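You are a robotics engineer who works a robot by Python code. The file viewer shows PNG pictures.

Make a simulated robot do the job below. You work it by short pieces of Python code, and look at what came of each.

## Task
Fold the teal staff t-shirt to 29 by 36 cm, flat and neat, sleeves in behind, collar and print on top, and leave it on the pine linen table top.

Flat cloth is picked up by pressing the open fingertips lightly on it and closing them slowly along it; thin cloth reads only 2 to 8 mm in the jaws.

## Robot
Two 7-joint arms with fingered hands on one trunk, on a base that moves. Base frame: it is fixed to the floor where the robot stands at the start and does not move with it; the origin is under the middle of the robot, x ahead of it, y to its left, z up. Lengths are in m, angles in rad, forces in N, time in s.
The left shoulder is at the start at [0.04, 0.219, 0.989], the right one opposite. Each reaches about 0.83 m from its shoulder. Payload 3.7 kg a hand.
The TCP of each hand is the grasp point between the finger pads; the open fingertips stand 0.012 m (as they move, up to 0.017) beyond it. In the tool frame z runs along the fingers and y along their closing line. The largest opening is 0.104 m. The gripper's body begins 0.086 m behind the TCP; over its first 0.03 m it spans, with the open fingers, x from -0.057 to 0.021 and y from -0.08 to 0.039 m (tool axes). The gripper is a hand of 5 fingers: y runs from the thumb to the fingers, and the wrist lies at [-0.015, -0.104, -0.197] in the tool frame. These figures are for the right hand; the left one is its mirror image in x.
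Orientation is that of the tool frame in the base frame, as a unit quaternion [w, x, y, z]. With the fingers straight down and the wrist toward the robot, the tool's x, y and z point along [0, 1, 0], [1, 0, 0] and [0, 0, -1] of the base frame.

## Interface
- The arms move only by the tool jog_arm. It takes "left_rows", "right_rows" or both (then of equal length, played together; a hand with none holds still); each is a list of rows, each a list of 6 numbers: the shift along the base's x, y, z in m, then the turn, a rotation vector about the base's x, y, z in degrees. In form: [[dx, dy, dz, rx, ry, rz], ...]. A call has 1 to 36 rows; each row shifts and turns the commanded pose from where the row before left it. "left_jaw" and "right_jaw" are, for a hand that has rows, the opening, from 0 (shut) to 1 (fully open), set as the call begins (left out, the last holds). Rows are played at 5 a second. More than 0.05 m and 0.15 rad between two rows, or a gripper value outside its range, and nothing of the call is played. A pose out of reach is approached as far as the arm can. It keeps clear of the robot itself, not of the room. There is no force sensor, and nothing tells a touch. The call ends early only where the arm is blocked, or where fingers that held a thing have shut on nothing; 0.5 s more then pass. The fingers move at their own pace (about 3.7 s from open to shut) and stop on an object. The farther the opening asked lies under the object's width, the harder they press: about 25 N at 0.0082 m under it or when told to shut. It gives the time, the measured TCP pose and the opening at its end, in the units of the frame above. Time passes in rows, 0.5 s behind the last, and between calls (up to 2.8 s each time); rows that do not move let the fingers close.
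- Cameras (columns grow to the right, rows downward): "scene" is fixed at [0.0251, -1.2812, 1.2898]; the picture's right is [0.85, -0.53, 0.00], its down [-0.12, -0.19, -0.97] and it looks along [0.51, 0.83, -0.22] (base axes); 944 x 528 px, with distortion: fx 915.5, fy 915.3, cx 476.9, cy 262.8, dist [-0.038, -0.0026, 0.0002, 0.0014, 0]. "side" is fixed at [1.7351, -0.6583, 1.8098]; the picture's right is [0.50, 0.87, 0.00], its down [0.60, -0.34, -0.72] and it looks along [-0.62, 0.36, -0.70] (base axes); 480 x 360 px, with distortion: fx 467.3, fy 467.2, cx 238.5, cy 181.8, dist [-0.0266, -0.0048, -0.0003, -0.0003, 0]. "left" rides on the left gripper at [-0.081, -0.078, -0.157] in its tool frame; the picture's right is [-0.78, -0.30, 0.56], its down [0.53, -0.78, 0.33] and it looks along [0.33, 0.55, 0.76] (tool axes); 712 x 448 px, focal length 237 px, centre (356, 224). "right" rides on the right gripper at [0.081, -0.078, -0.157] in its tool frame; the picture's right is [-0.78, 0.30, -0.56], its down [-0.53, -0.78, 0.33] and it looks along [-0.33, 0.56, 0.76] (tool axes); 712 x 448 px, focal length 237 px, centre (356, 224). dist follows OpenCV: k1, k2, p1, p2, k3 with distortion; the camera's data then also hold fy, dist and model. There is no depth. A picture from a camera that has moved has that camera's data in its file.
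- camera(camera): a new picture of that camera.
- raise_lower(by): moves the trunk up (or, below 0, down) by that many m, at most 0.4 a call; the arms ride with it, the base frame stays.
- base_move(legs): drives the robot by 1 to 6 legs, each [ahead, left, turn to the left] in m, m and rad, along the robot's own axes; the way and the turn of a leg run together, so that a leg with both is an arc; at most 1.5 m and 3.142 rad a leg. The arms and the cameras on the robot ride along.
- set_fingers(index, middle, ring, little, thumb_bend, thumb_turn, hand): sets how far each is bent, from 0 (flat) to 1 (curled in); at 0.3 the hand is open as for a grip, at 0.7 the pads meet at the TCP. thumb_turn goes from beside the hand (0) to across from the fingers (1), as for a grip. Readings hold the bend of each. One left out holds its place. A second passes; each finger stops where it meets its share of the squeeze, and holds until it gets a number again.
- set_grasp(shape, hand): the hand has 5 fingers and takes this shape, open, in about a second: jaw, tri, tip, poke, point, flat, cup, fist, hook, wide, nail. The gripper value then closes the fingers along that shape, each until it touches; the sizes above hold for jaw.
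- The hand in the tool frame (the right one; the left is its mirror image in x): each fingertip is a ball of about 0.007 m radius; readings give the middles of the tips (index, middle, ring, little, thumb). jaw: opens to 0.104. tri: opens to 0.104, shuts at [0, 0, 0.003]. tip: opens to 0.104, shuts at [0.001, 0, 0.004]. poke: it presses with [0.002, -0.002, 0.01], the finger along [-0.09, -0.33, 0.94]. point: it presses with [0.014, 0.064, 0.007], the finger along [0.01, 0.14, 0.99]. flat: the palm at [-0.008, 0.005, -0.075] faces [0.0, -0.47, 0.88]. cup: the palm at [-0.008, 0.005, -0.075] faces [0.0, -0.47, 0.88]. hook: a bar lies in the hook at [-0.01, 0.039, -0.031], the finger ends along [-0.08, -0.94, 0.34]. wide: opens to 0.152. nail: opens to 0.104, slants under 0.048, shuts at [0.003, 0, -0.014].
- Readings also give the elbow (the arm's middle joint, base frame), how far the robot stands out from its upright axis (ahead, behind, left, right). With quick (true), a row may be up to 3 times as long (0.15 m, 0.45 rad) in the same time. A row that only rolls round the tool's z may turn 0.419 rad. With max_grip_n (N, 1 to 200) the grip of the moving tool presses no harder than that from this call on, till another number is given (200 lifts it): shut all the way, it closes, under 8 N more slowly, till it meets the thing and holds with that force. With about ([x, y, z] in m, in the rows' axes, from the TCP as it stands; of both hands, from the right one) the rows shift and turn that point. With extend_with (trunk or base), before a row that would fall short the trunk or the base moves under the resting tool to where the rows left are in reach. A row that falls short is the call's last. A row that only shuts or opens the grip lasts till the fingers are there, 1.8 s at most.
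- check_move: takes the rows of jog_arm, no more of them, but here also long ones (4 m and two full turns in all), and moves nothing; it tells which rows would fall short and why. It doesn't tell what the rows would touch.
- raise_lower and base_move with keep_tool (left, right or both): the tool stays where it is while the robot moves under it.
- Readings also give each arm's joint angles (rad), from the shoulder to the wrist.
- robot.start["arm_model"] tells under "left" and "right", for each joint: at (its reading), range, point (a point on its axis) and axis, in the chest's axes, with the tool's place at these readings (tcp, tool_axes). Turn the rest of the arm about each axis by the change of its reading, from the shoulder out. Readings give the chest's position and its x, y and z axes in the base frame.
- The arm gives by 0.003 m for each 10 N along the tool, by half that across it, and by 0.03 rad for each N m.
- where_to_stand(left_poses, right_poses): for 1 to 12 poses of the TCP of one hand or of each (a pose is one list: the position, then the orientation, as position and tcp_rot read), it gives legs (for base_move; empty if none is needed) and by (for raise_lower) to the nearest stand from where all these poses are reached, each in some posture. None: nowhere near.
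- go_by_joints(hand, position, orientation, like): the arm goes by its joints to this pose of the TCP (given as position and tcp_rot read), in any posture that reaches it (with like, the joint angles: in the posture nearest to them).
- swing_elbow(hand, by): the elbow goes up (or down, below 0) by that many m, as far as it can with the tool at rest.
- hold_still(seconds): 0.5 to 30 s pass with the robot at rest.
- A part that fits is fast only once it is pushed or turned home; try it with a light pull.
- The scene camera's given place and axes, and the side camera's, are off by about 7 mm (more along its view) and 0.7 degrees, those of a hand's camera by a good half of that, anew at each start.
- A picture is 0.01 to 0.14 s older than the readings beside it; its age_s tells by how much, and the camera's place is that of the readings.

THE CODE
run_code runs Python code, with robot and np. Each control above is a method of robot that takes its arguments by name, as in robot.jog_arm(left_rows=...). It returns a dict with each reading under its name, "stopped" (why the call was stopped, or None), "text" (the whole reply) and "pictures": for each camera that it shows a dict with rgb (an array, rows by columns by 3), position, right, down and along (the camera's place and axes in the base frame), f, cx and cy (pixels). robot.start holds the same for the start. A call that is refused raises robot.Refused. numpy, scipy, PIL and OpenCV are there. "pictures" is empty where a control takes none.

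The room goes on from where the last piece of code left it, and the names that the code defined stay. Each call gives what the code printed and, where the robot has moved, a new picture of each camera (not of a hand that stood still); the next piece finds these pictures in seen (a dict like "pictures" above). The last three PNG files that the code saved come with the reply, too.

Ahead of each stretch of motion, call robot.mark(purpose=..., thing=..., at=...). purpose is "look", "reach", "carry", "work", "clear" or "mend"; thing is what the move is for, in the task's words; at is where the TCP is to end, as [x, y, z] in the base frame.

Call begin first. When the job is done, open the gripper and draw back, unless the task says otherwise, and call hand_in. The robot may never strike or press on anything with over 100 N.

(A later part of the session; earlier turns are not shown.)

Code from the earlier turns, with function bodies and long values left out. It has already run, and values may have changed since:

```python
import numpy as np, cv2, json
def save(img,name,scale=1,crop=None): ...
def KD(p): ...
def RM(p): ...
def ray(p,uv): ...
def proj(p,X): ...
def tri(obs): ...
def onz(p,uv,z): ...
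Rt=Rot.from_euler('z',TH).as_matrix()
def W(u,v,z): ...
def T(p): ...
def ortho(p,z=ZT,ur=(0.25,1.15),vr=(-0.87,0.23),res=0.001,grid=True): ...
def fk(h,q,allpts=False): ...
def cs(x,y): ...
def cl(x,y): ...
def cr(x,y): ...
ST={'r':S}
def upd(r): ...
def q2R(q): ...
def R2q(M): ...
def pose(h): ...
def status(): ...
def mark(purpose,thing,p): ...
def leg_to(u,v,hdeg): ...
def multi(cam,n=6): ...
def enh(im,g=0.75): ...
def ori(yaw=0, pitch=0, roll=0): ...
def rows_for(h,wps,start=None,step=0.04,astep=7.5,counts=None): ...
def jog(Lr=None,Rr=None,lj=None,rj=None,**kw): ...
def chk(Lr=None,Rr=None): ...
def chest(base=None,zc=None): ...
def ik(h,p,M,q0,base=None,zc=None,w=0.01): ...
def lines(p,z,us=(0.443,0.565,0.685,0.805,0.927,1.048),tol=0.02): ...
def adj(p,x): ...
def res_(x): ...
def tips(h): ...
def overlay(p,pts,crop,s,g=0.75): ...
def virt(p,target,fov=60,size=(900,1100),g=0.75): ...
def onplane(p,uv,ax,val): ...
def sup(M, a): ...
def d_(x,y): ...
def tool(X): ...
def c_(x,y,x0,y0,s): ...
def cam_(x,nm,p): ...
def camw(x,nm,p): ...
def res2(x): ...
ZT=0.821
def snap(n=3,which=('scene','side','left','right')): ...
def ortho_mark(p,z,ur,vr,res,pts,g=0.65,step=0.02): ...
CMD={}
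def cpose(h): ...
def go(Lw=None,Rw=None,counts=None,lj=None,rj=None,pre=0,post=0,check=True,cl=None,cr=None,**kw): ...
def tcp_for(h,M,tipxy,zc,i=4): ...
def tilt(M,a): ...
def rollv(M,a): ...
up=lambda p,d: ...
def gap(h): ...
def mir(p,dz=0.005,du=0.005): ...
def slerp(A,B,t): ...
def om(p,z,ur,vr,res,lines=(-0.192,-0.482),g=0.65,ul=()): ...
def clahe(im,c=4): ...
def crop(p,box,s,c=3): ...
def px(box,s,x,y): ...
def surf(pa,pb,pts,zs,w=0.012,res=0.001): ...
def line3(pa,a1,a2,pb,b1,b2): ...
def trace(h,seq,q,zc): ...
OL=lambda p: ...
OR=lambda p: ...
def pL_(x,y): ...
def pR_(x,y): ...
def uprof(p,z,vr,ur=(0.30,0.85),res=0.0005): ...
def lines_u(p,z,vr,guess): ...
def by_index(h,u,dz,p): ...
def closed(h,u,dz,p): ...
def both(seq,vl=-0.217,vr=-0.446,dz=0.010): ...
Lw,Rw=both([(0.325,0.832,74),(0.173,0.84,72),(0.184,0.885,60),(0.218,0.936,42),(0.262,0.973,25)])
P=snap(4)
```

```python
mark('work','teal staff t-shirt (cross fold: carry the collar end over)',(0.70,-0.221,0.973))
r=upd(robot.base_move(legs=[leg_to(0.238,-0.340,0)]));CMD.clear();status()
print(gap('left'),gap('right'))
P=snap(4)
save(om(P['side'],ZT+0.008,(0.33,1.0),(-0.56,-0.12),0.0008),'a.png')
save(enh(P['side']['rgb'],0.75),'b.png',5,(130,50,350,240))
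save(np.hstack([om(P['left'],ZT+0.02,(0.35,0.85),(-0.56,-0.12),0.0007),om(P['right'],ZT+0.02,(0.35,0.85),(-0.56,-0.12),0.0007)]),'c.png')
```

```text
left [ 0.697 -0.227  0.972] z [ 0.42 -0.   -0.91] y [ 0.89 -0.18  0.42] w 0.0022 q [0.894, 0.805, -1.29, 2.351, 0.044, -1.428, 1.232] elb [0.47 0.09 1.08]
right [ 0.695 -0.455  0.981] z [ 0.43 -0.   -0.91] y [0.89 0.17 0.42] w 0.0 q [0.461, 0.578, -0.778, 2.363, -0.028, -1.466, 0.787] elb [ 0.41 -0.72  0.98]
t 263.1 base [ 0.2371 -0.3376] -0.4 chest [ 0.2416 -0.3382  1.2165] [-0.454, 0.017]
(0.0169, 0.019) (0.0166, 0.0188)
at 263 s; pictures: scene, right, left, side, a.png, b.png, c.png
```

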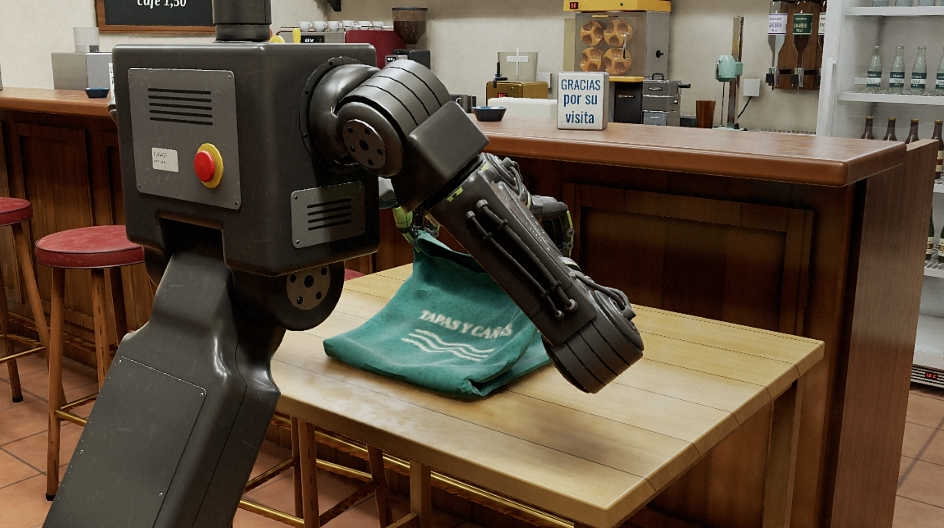

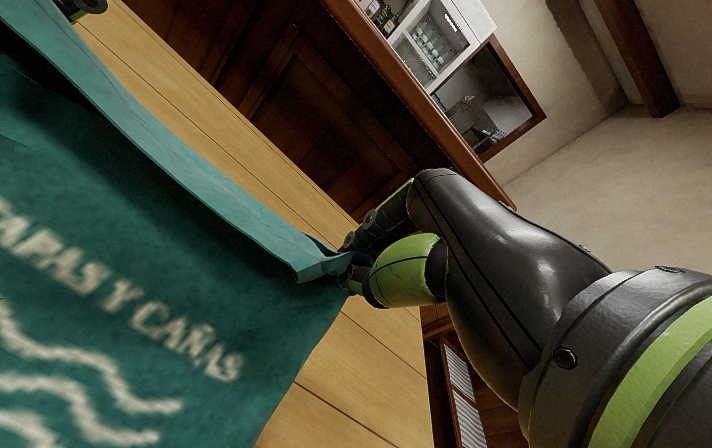

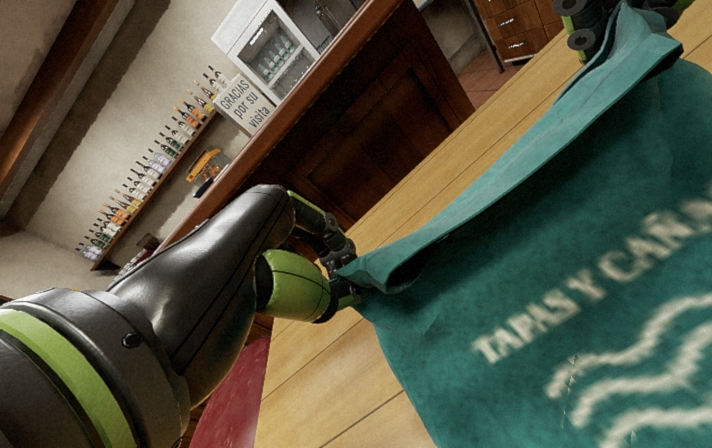

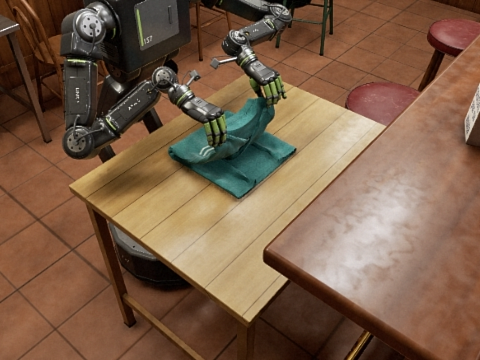

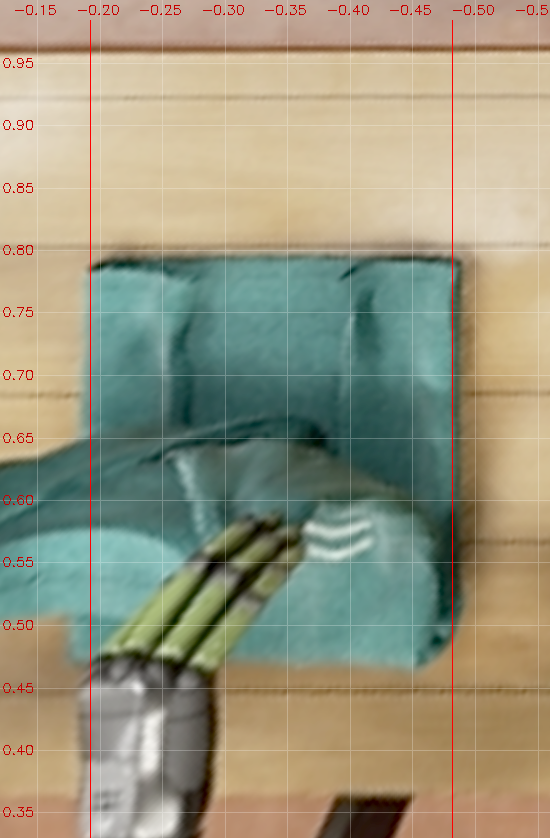

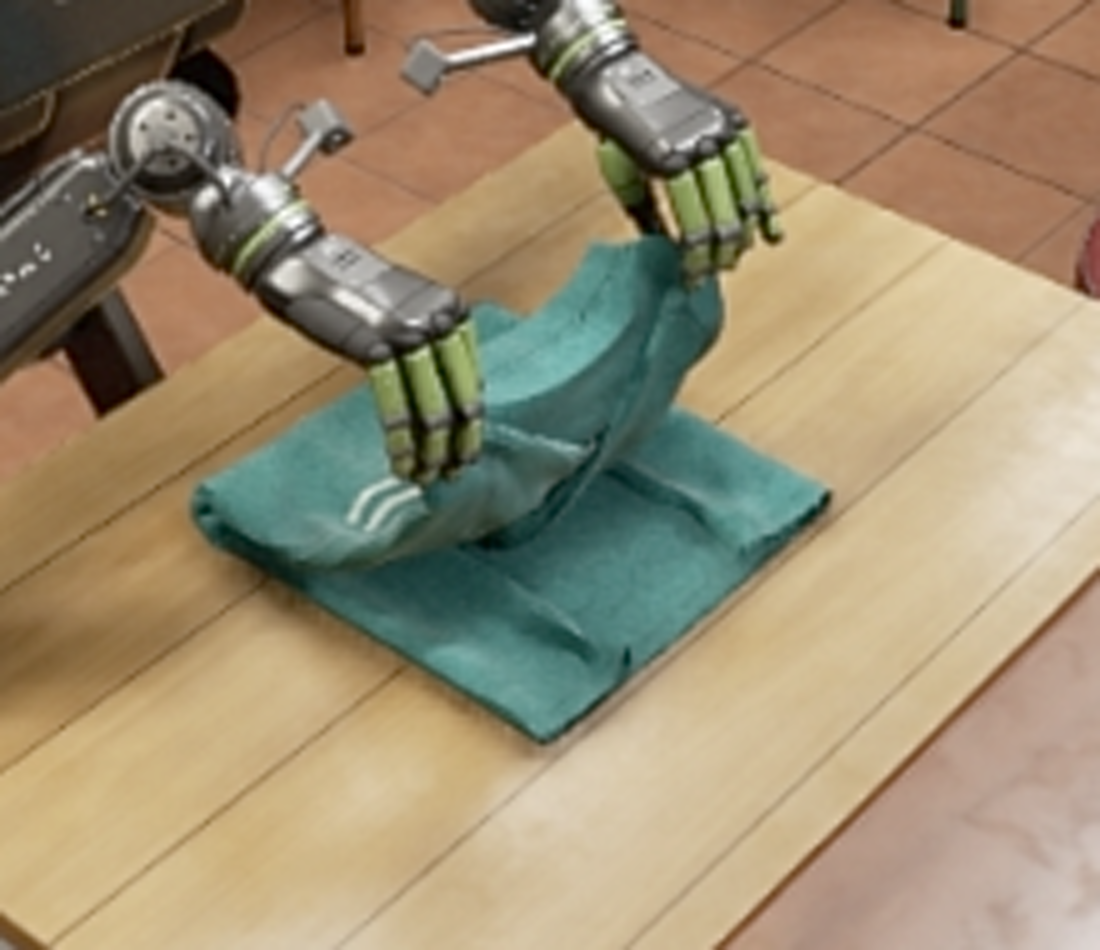

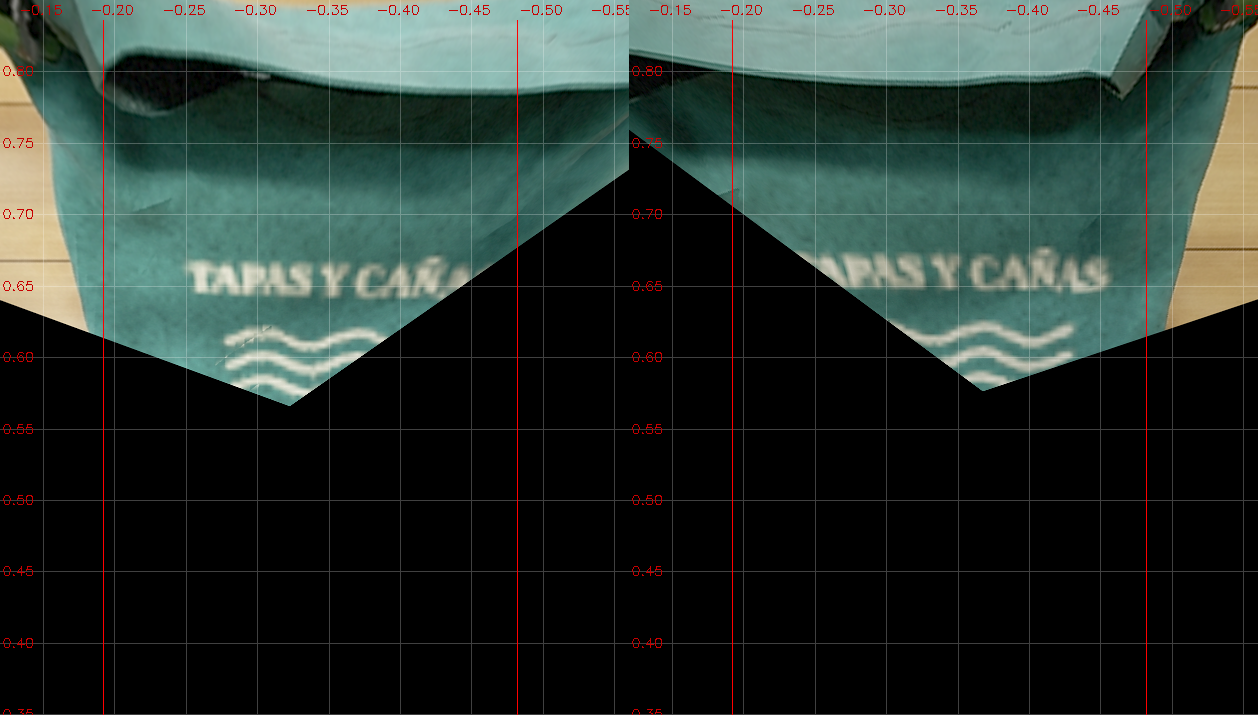

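```python
Lw,Rw=both([(0.722,0.948,5),(0.745,0.918,-15),(0.762,0.89,-32),(0.772,0.866,-45)],vl=-0.2235,vr=-0.4525,dz=0.008)
mark('work','teal staff t-shirt (cross fold: lay the collar end down)',Lw[-1][0])
r=go(Lw,Rw,counts=[3,3,3,3])
print(gap('left'),gap('right'))
P=snap(4)
save(om(P['side'],ZT+0.012,(0.33,1.0),(-0.56,-0.12),0.0008),'a.png')
save(enh(P['side']['rgb'],0.75),'b.png',5,(130,50,350,240))
save(enh(P['scene']['rgb'],0.75),'c.png',4,(300,220,660,420))
```

```text
12 rows: every row is in reach
left [ 0.771 -0.225  0.866] z [-0.71  0.   -0.71] y [ 0.69 -0.17 -0.7 ] w 0.0022 q [1.178, 0.239, -1.169, 0.806, 1.251, -1.588, 0.374] elb [ 0.57 -0.06  1.11]
right [ 0.772 -0.453  0.874] z [-0.71 -0.   -0.71] y [ 0.69  0.18 -0.7 ] w 0.0 q [1.086, 0.143, -0.815, 0.78, 0.92, -1.726, 0.291] elb [ 0.56 -0.59  1.08]
t 266.3 base [ 0.2371 -0.3377] -0.4 chest [ 0.2434 -0.3384  1.217 ] [-0.454, 0.017]
(0.0179, 0.0197) (0.0175, 0.0177)
at 267 s; pictures: scene, right, left, side, a.png, b.png, c.png
```

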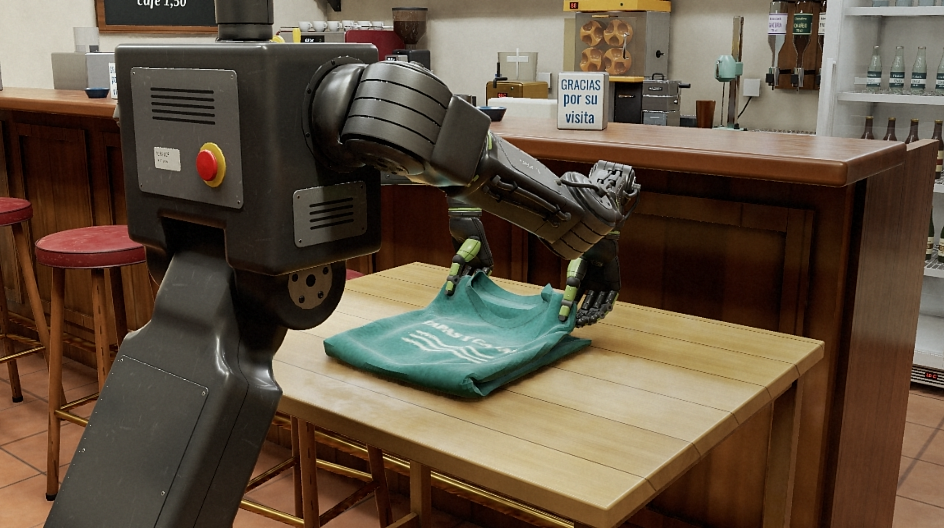

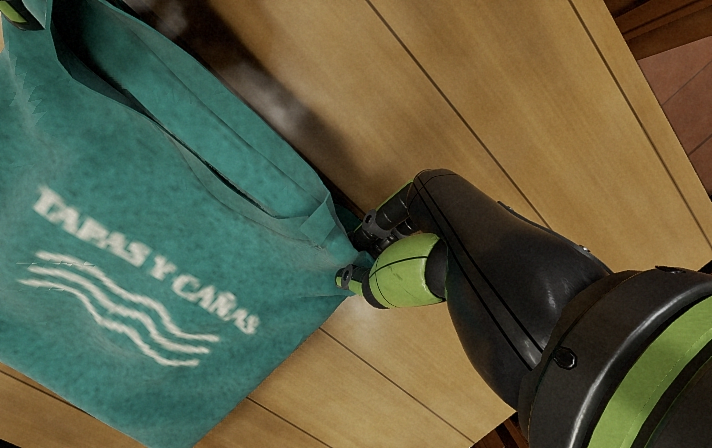

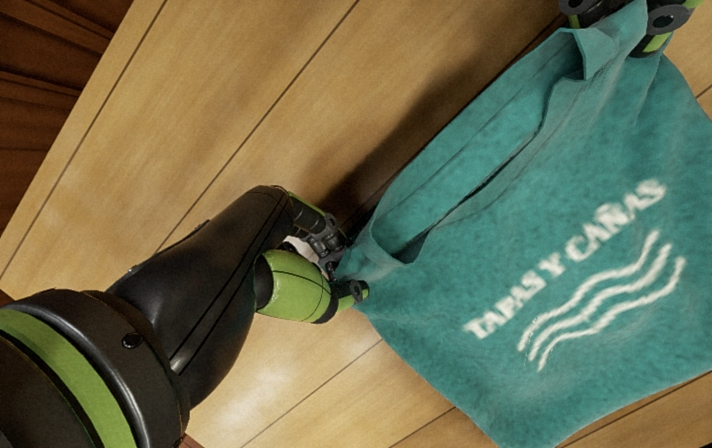

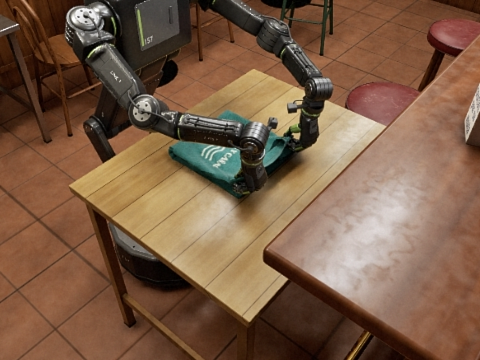

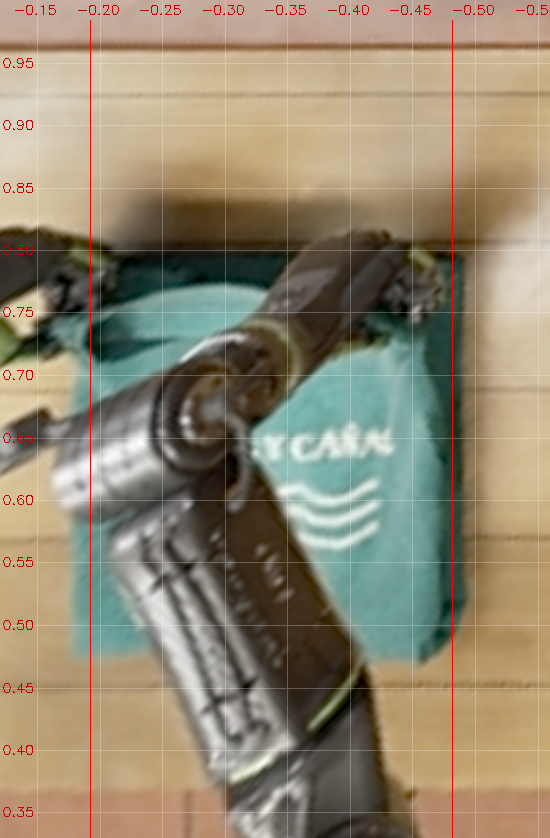

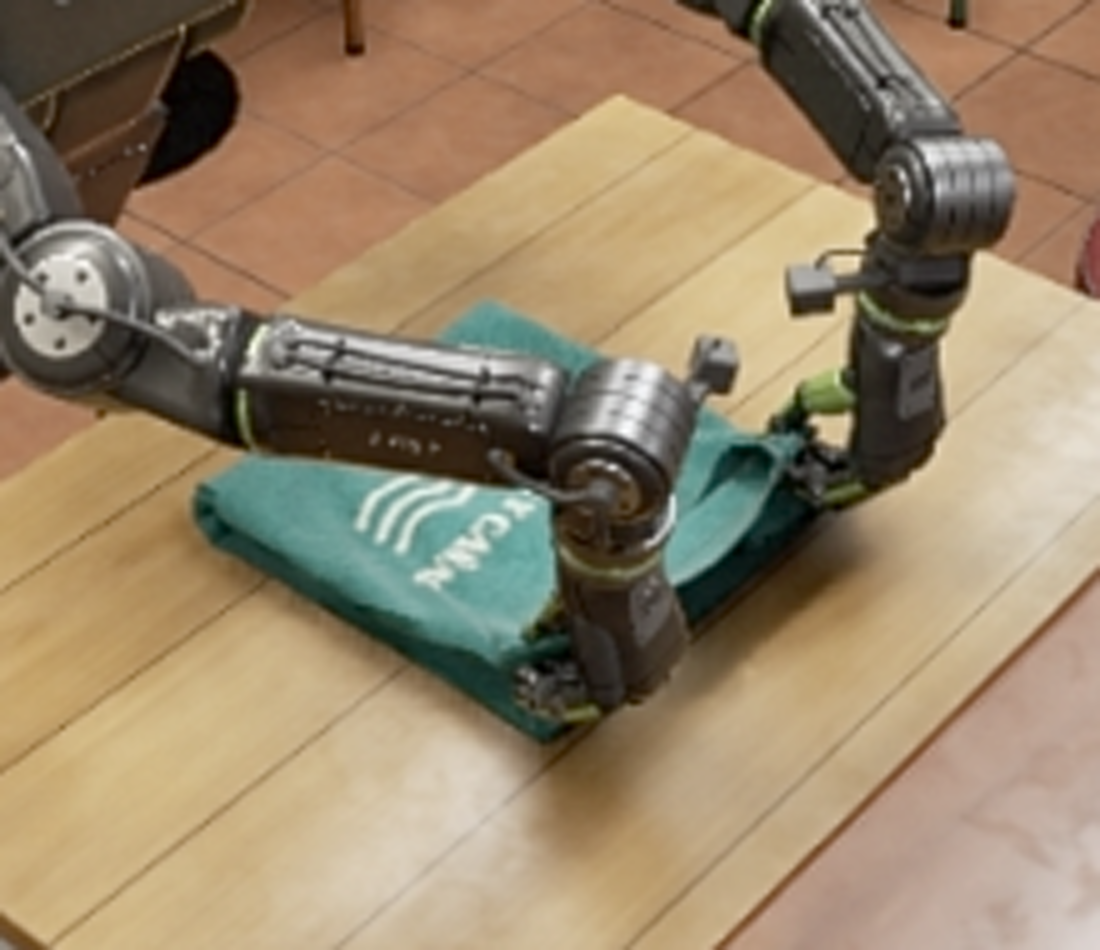

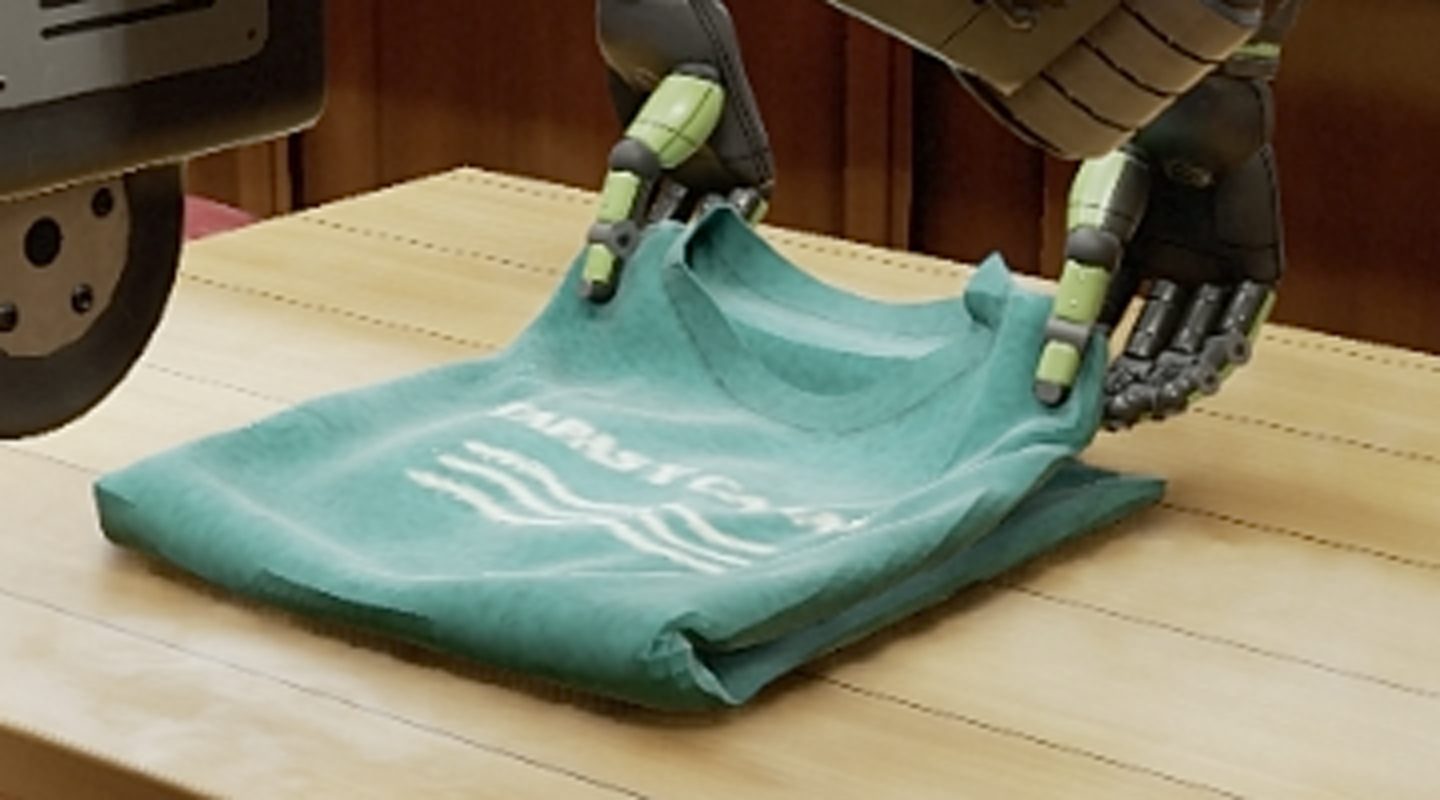

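```python
Lw,Rw=both([(0.781,0.858,-42)],vl=-0.2225,vr=-0.4535,dz=0.009)
r=go(Lw,Rw,counts=[2])
Lw,Rw=both([(0.787,0.858,-37),(0.805,0.856,-27),(0.83,0.852,-16),(0.857,0.853,-6),(0.868,0.90,0),(0.86,0.98,8)],vl=-0.2215,vr=-0.4545,dz=0.009)
mark('clear','teal staff t-shirt (collar end)',Lw[-1][0])
r=go(Lw,Rw,counts=[5,2,3,2,2,2],lj=0.28,rj=0.28)
P=snap(4)
save(om(P['side'],ZT+0.012,(0.40,0.95),(-0.56,-0.12),0.0006),'a.png')
save(enh(P['side']['rgb'],0.75),'b.png',5,(130,50,350,240))
save(enh(P['scene']['rgb'],0.75),'c.png',4,(300,220,660,420))
```

```text
2 rows: every row is in reach
left [ 0.78  -0.223  0.858] z [-0.67 -0.   -0.74] y [ 0.73 -0.18 -0.66] w 0.0022 q [1.166, 0.248, -1.169, 0.819, 1.227, -1.532, 0.368] elb [ 0.57 -0.06  1.1 ]
right [ 0.781 -0.454  0.867] z [-0.67 -0.   -0.74] y [ 0.73  0.18 -0.66] w 0.0 q [1.077, 0.148, -0.817, 0.791, 0.901, -1.676, 0.288] elb [ 0.56 -0.59  1.08]
t 268.8 base [ 0.2371 -0.3377] -0.4 chest [ 0.2437 -0.3383  1.217 ] [-0.454, 0.017]
16 rows: every row is in reach
left [ 0.859 -0.222  0.98 ] z [ 0.14 -0.   -0.99] y [ 0.98 -0.18  0.14] w 0.0292 q [1.192, 0.569, -1.187, 1.59, 0.682, -1.189, 0.817] elb [0.54 0.03 1.12]
right [ 0.859 -0.455  0.989] z [ 0.14  0.   -0.99] y [0.98 0.17 0.14] w 0.0302 q [0.974, 0.41, -0.803, 1.576, 0.511, -1.354, 0.574] elb [ 0.53 -0.67  1.06]
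t 273.7 base [ 0.2371 -0.3377] -0.4 chest [ 0.2432 -0.3384  1.216 ] [-0.454, 0.017]
at 274 s; pictures: scene, right, left, side, a.png, b.png, c.png
```

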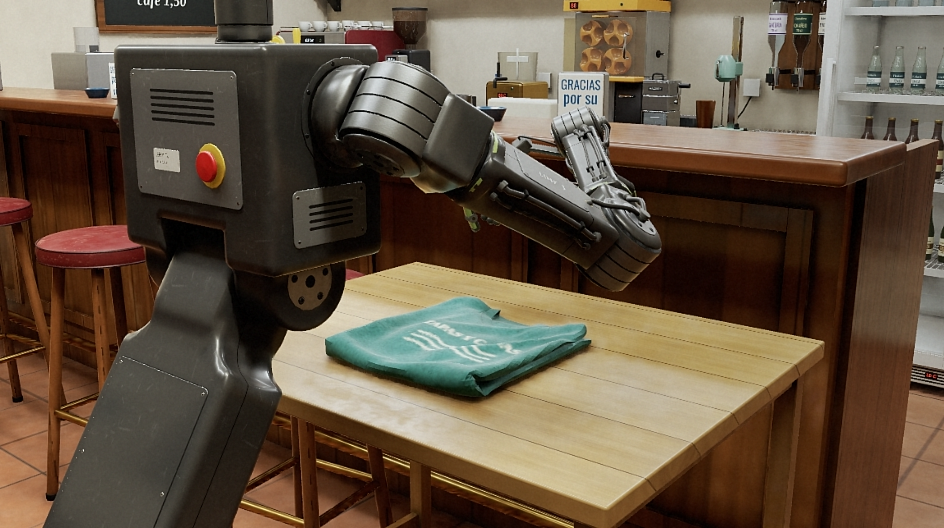

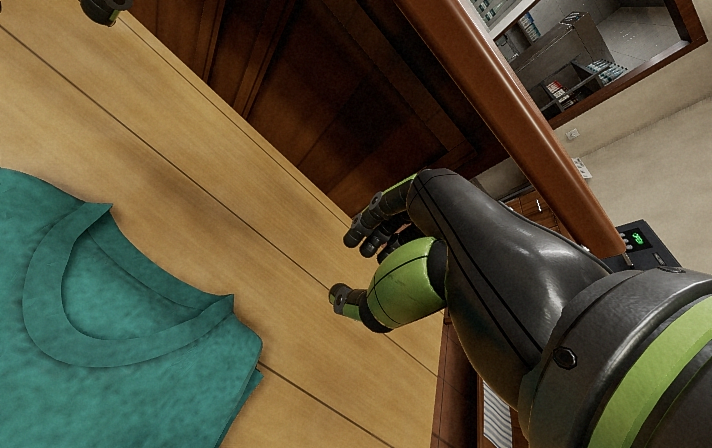

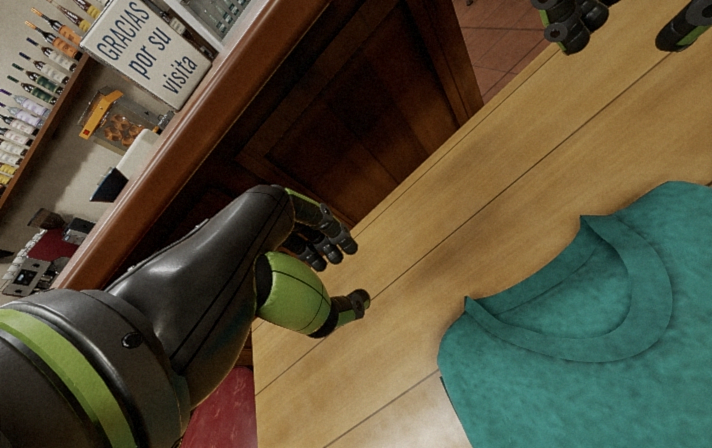

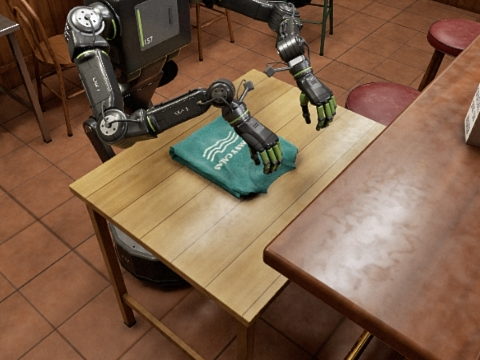

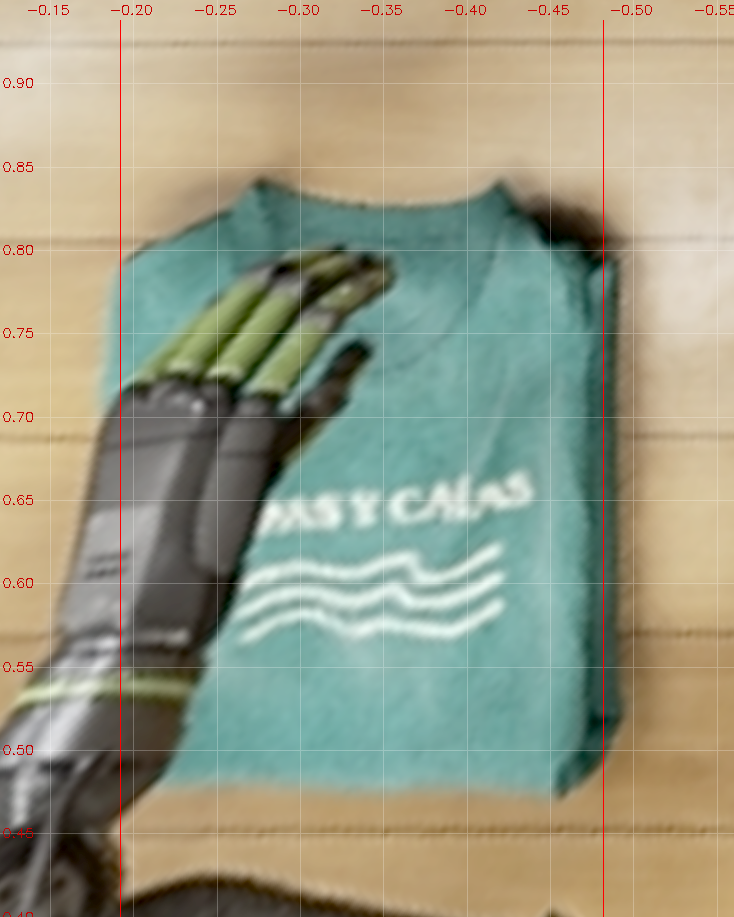

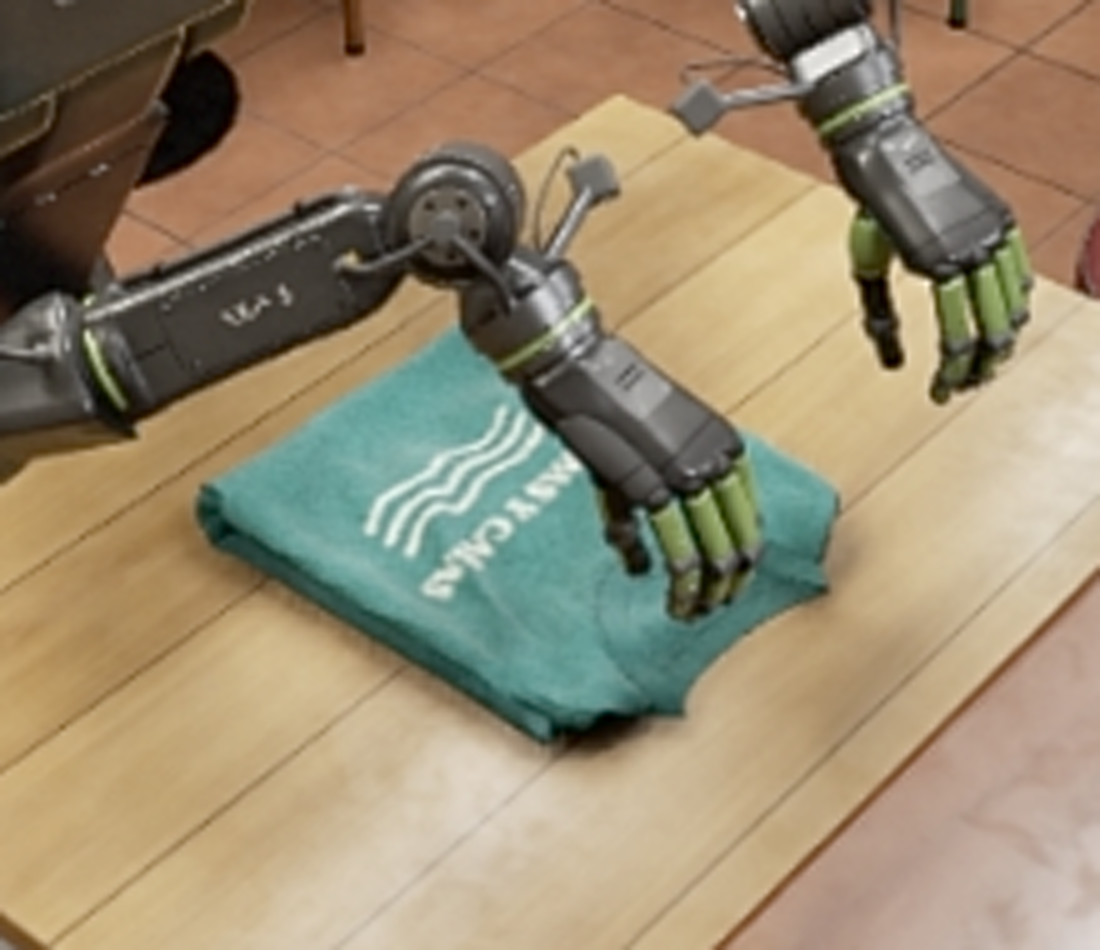

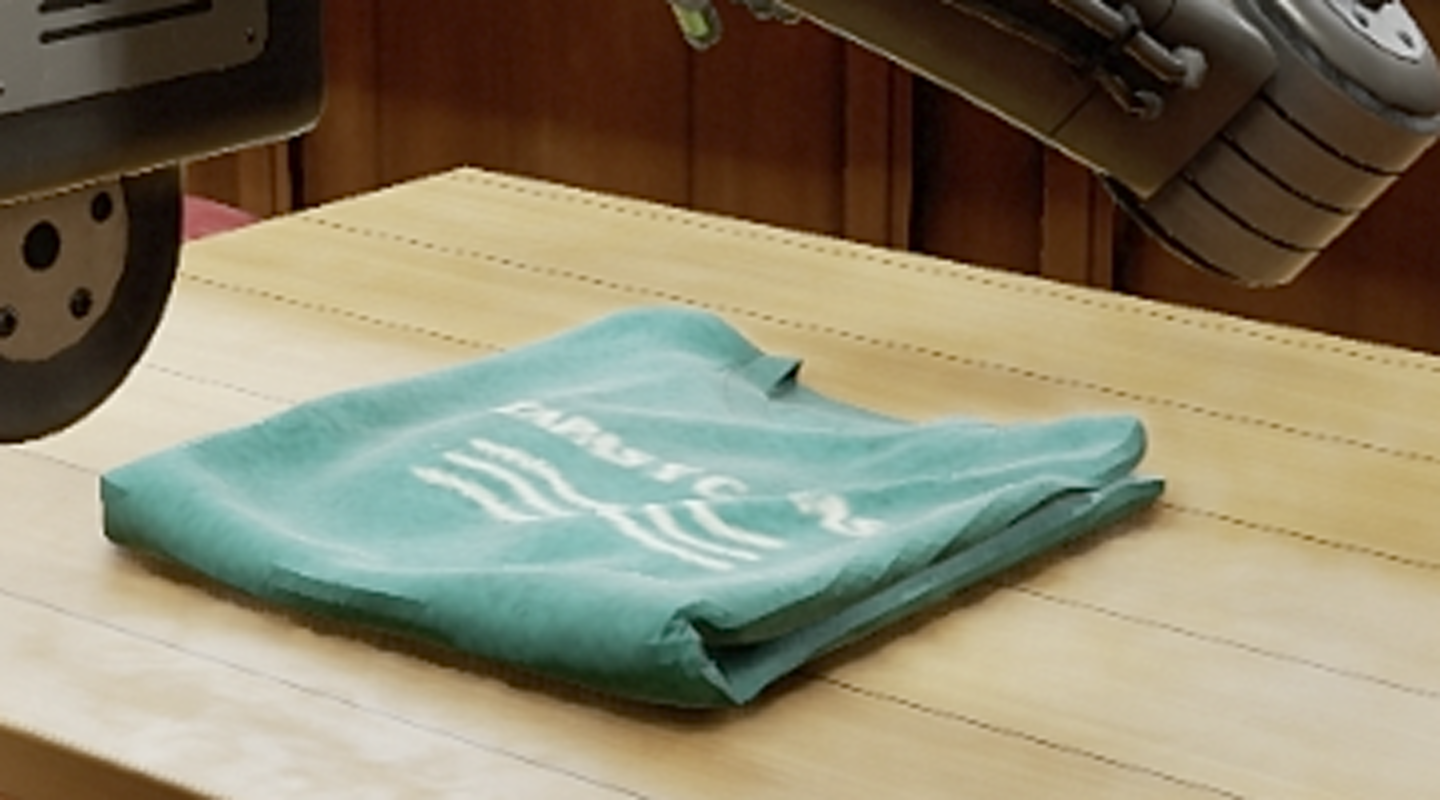

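```python
P=snap(8)
def sc(x,y): return (P['scene'],px((300,220),4,x,y))
def sd(x,y): return (P['side'],px((130,50),5,x,y))
L_=lambda x,y:(P['left'],(x,y));R_=lambda x,y:(P['right'],(x,y))
for name,obs in {
 'neck L':[L_(466,296),R_(112,204),sd(828,591),sc(802,360)],
 'neck R':[L_(581,215),R_(234,294),sd(686,714)],
 'shoulder R':[R_(262,345),sc(1140,425),L_(672,181)],
 'hem corner R':[R_(263,375),sc(1165,490),sd(545,742)],
 'crease top R':[sc(685,610),sd(205,488)],
 'crease low R':[sc(742,703),sd(212,540)],
 'wave3 R end':[sc(735,568),sd(368,533)],
 'wave1 R end':[sc(785,546),sd(408,553)],
 'wave3 L end':[sc(412,470),sd(505,408)],
 'S end':[sc(880,530),sd(436,594)]}.items():
    X,e=tri(obs);print(name,T(X).round(4),e)
save(np.hstack([om(P['left'],ZT+0.02,(0.66,0.90),(-0.54,-0.14),0.0006,lines=(-0.193,-0.483)),om(P['right'],ZT+0.02,(0.66,0.90),(-0.54,-0.14),0.0006,lines=(-0.193,-0.483))]),'a.png')
box=[W(u,v,z) for z in (ZT,ZT+0.03) for u,v in ((0.485,-0.193),(0.485,-0.483),(0.845,-0.483),(0.845,-0.193))]
save(overlay(P['scene'],np.array(box),(300,270,640,420),4),'b.png')
```

```text
neck L [ 0.8419 -0.2685  0.8317] [0.0027, 0.0057, 0.004, 0.0005]
neck R [ 0.8403 -0.4108  0.8272] [0.0028, 0.0045, 0.0026]
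shoulder R [ 0.8127 -0.463   0.8471] [0.0028, 0.0008, 0.0023]
hem corner R [ 0.7938 -0.4872  0.8309] [0.0022, 0.0015, 0.0015]
crease top R [ 0.5004 -0.4765  0.8602] [0.0012, 0.0012]
crease low R [ 0.5135 -0.4884  0.828 ] [0.0018, 0.0018]
wave3 R end [ 0.5925 -0.4254  0.839 ] [0.0, 0.0]
wave1 R end [ 0.6249 -0.4233  0.8386] [0.0005, 0.0005]
wave3 L end [ 0.5798 -0.2779  0.8478] [0.0019, 0.0019]
S end [ 0.6634 -0.4395  0.838 ] [0.0004, 0.0004]
at 274 s; pictures: a.png, b.png
```

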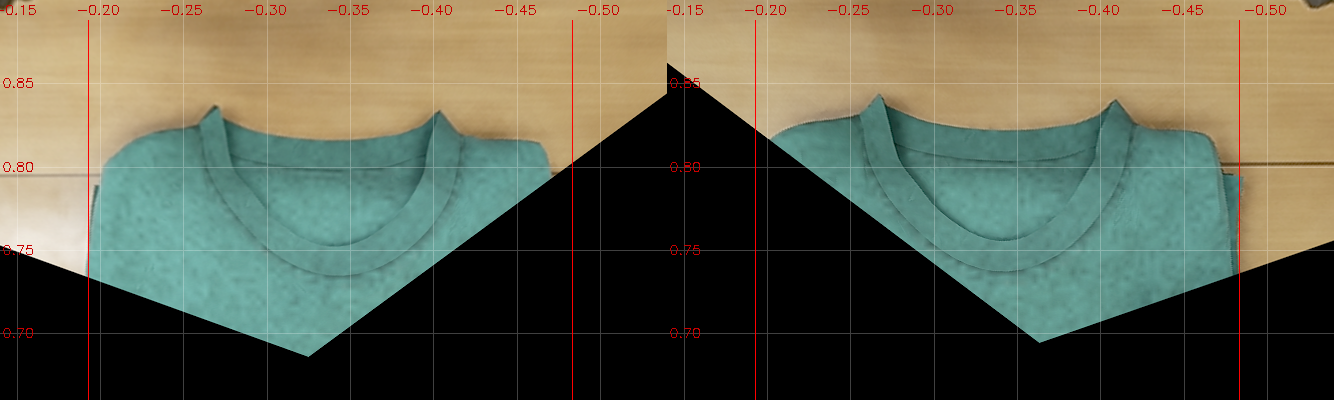

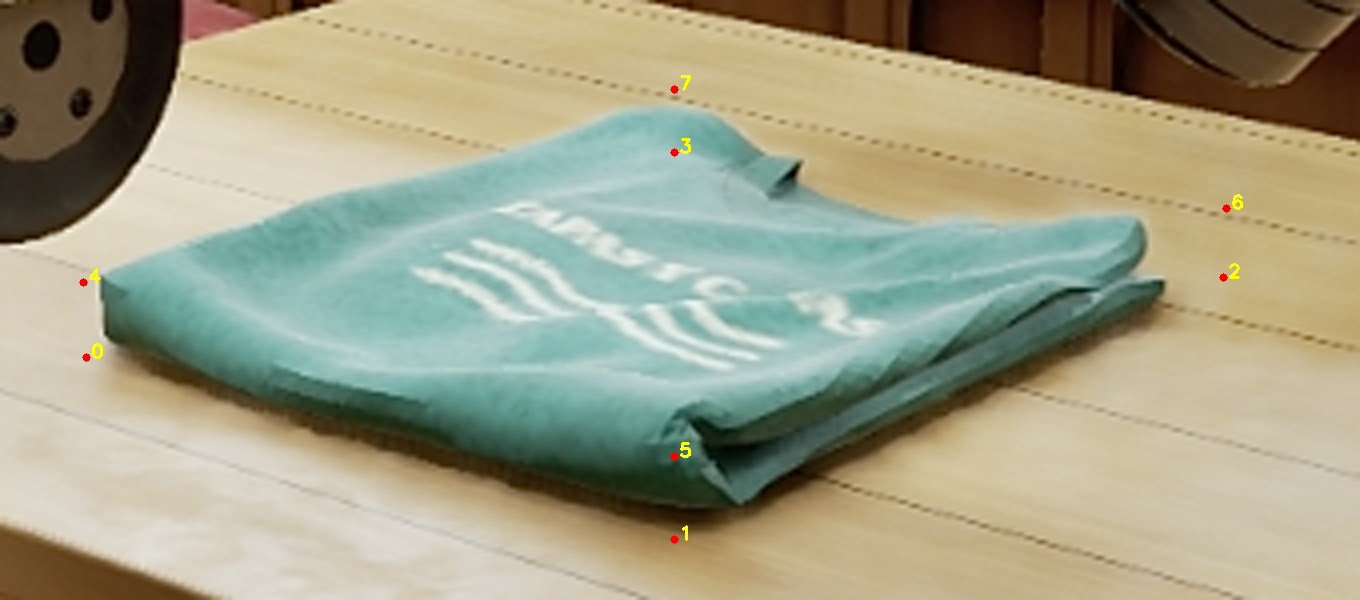

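```python
def on_v(p,uv,v):
    o,d=ray(p,uv);o=T(o);d=Rt.T@d;return (o+d*(v-o[1])/d[1]).round(4)
for xy in [(102,274),(190,240),(330,195),(480,155),(600,118),(660,108),(710,116)]:
    print(xy,[on_v(P['scene'],px((300,270),4,*xy),v)[[0,2]] for v in (-0.205,-0.22)])
print('crease underside',[T(onz(P['scene'],px((300,270),4,*xy),0.825))[:2].round(3) for xy in [(108,343),(200,378),(330,420),(480,465),(620,500),(700,507)]])
print('right underside',[T(onz(P['scene'],px((300,270),4,*xy),0.825))[:2].round(3) for xy in [(750,498),(850,440),(1000,372),(1160,294)]])
save(crop(P['scene'],(310,280,610,410),5,1.5),'a.png')
```

```text
(102, 274) [array([0.4842, 0.8571]), array([0.4708, 0.8636])]
(190, 240) [array([0.5303, 0.8592]), array([0.5161, 0.8657])]
(330, 195) [array([0.6083, 0.859 ]), array([0.593 , 0.8655])]
(480, 155) [array([0.6993, 0.8552]), array([0.6826, 0.8617])]
(600, 118) [array([0.7785, 0.8541]), array([0.7606, 0.8607])]
(660, 108) [array([0.8204, 0.8496]), array([0.8019, 0.8562])]
(710, 116) [array([0.8567, 0.8379]), array([0.8377, 0.8447])]
crease underside [array([ 0.494, -0.196]), array([ 0.488, -0.253]), array([ 0.487, -0.322]), array([ 0.488, -0.394]), array([ 0.493, -0.453]), array([ 0.505, -0.478])]
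right underside [array([ 0.523, -0.486]), array([ 0.589, -0.48 ]), array([ 0.683, -0.482]), array([ 0.8 , -0.48])]
at 274 s; pictures: a.png
```

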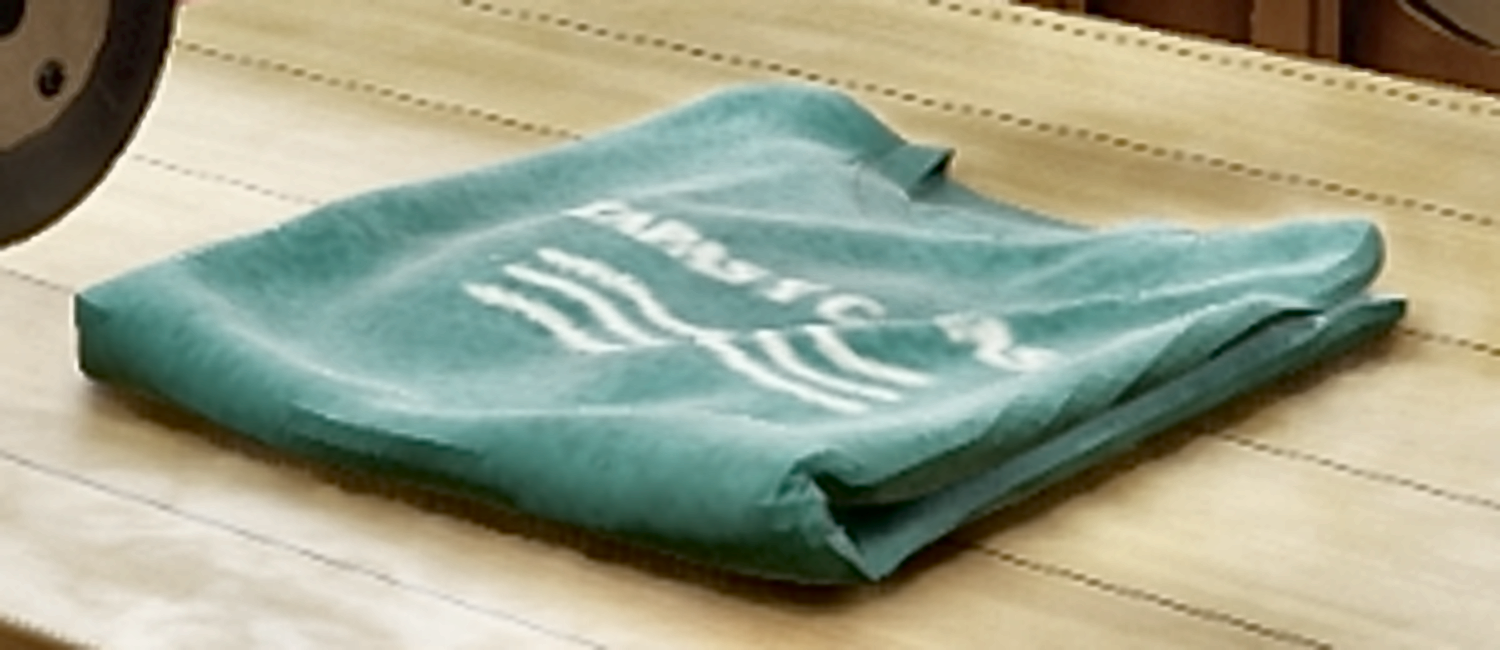

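```python
mark('clear','teal staff t-shirt',(0.30,-0.20,1.04))
Lw,Rw=both([(0.76,1.03,20)],vl=-0.20,vr=-0.476,dz=0.009)
r=go(Lw,Rw,counts=[5],lj=1.0,rj=1.0)
r=upd(robot.base_move(legs=[leg_to(-0.20,-0.336,0)]));CMD.clear();status()
P=snap(8)
kw=dict(lines=(-0.192,-0.484),ul=(0.484,0.842))
save(om(P['side'],ZT+0.016,(0.40,0.93),(-0.56,-0.12),0.0006,**kw),'a.png')
save(np.hstack([om(P['left'],ZT+0.02,(0.40,0.93),(-0.56,-0.12),0.0007,**kw),om(P['right'],ZT+0.02,(0.40,0.93),(-0.56,-0.12),0.0007,**kw)]),'b.png')
save(enh(P['side']['rgb'],0.8),'c.png',6,(150,95,320,215))
```

```text
5 rows: every row is in reach
left [ 0.759 -0.2    1.03 ] z [ 0.34 -0.   -0.94] y [ 0.92 -0.18  0.34] w 0.1013 q [1.107, 0.831, -1.157, 2.176, 0.454, -1.342, 1.072] elb [0.49 0.1  1.12]
right [ 0.759 -0.476  1.04 ] z [ 0.34  0.   -0.94] y [0.93 0.17 0.34] w 0.0952 q [0.819, 0.635, -0.757, 2.168, 0.382, -1.494, 0.768] elb [ 0.48 -0.74  1.05]
t 275.3 base [ 0.237  -0.3377] -0.4 chest [ 0.242  -0.3384  1.2161] [-0.454, 0.017]
left [ 0.321 -0.193  1.031] z [ 0.34  0.   -0.94] y [ 0.93 -0.16  0.34] w 0.1013 q [1.108, 0.831, -1.155, 2.178, 0.456, -1.344, 1.07] elb [0.05 0.1  1.12]
right [ 0.324 -0.47   1.04 ] z [ 0.34  0.01 -0.94] y [0.92 0.18 0.34] w 0.0952 q [0.819, 0.637, -0.756, 2.168, 0.384, -1.494, 0.768] elb [ 0.05 -0.73  1.05]
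t 278.6 base [-0.1951 -0.339 ] 0.2 chest [-0.194  -0.3375  1.216 ] [-0.454, 0.018]
at 289 s; pictures: scene, right, left, side, a.png, b.png, c.png
```

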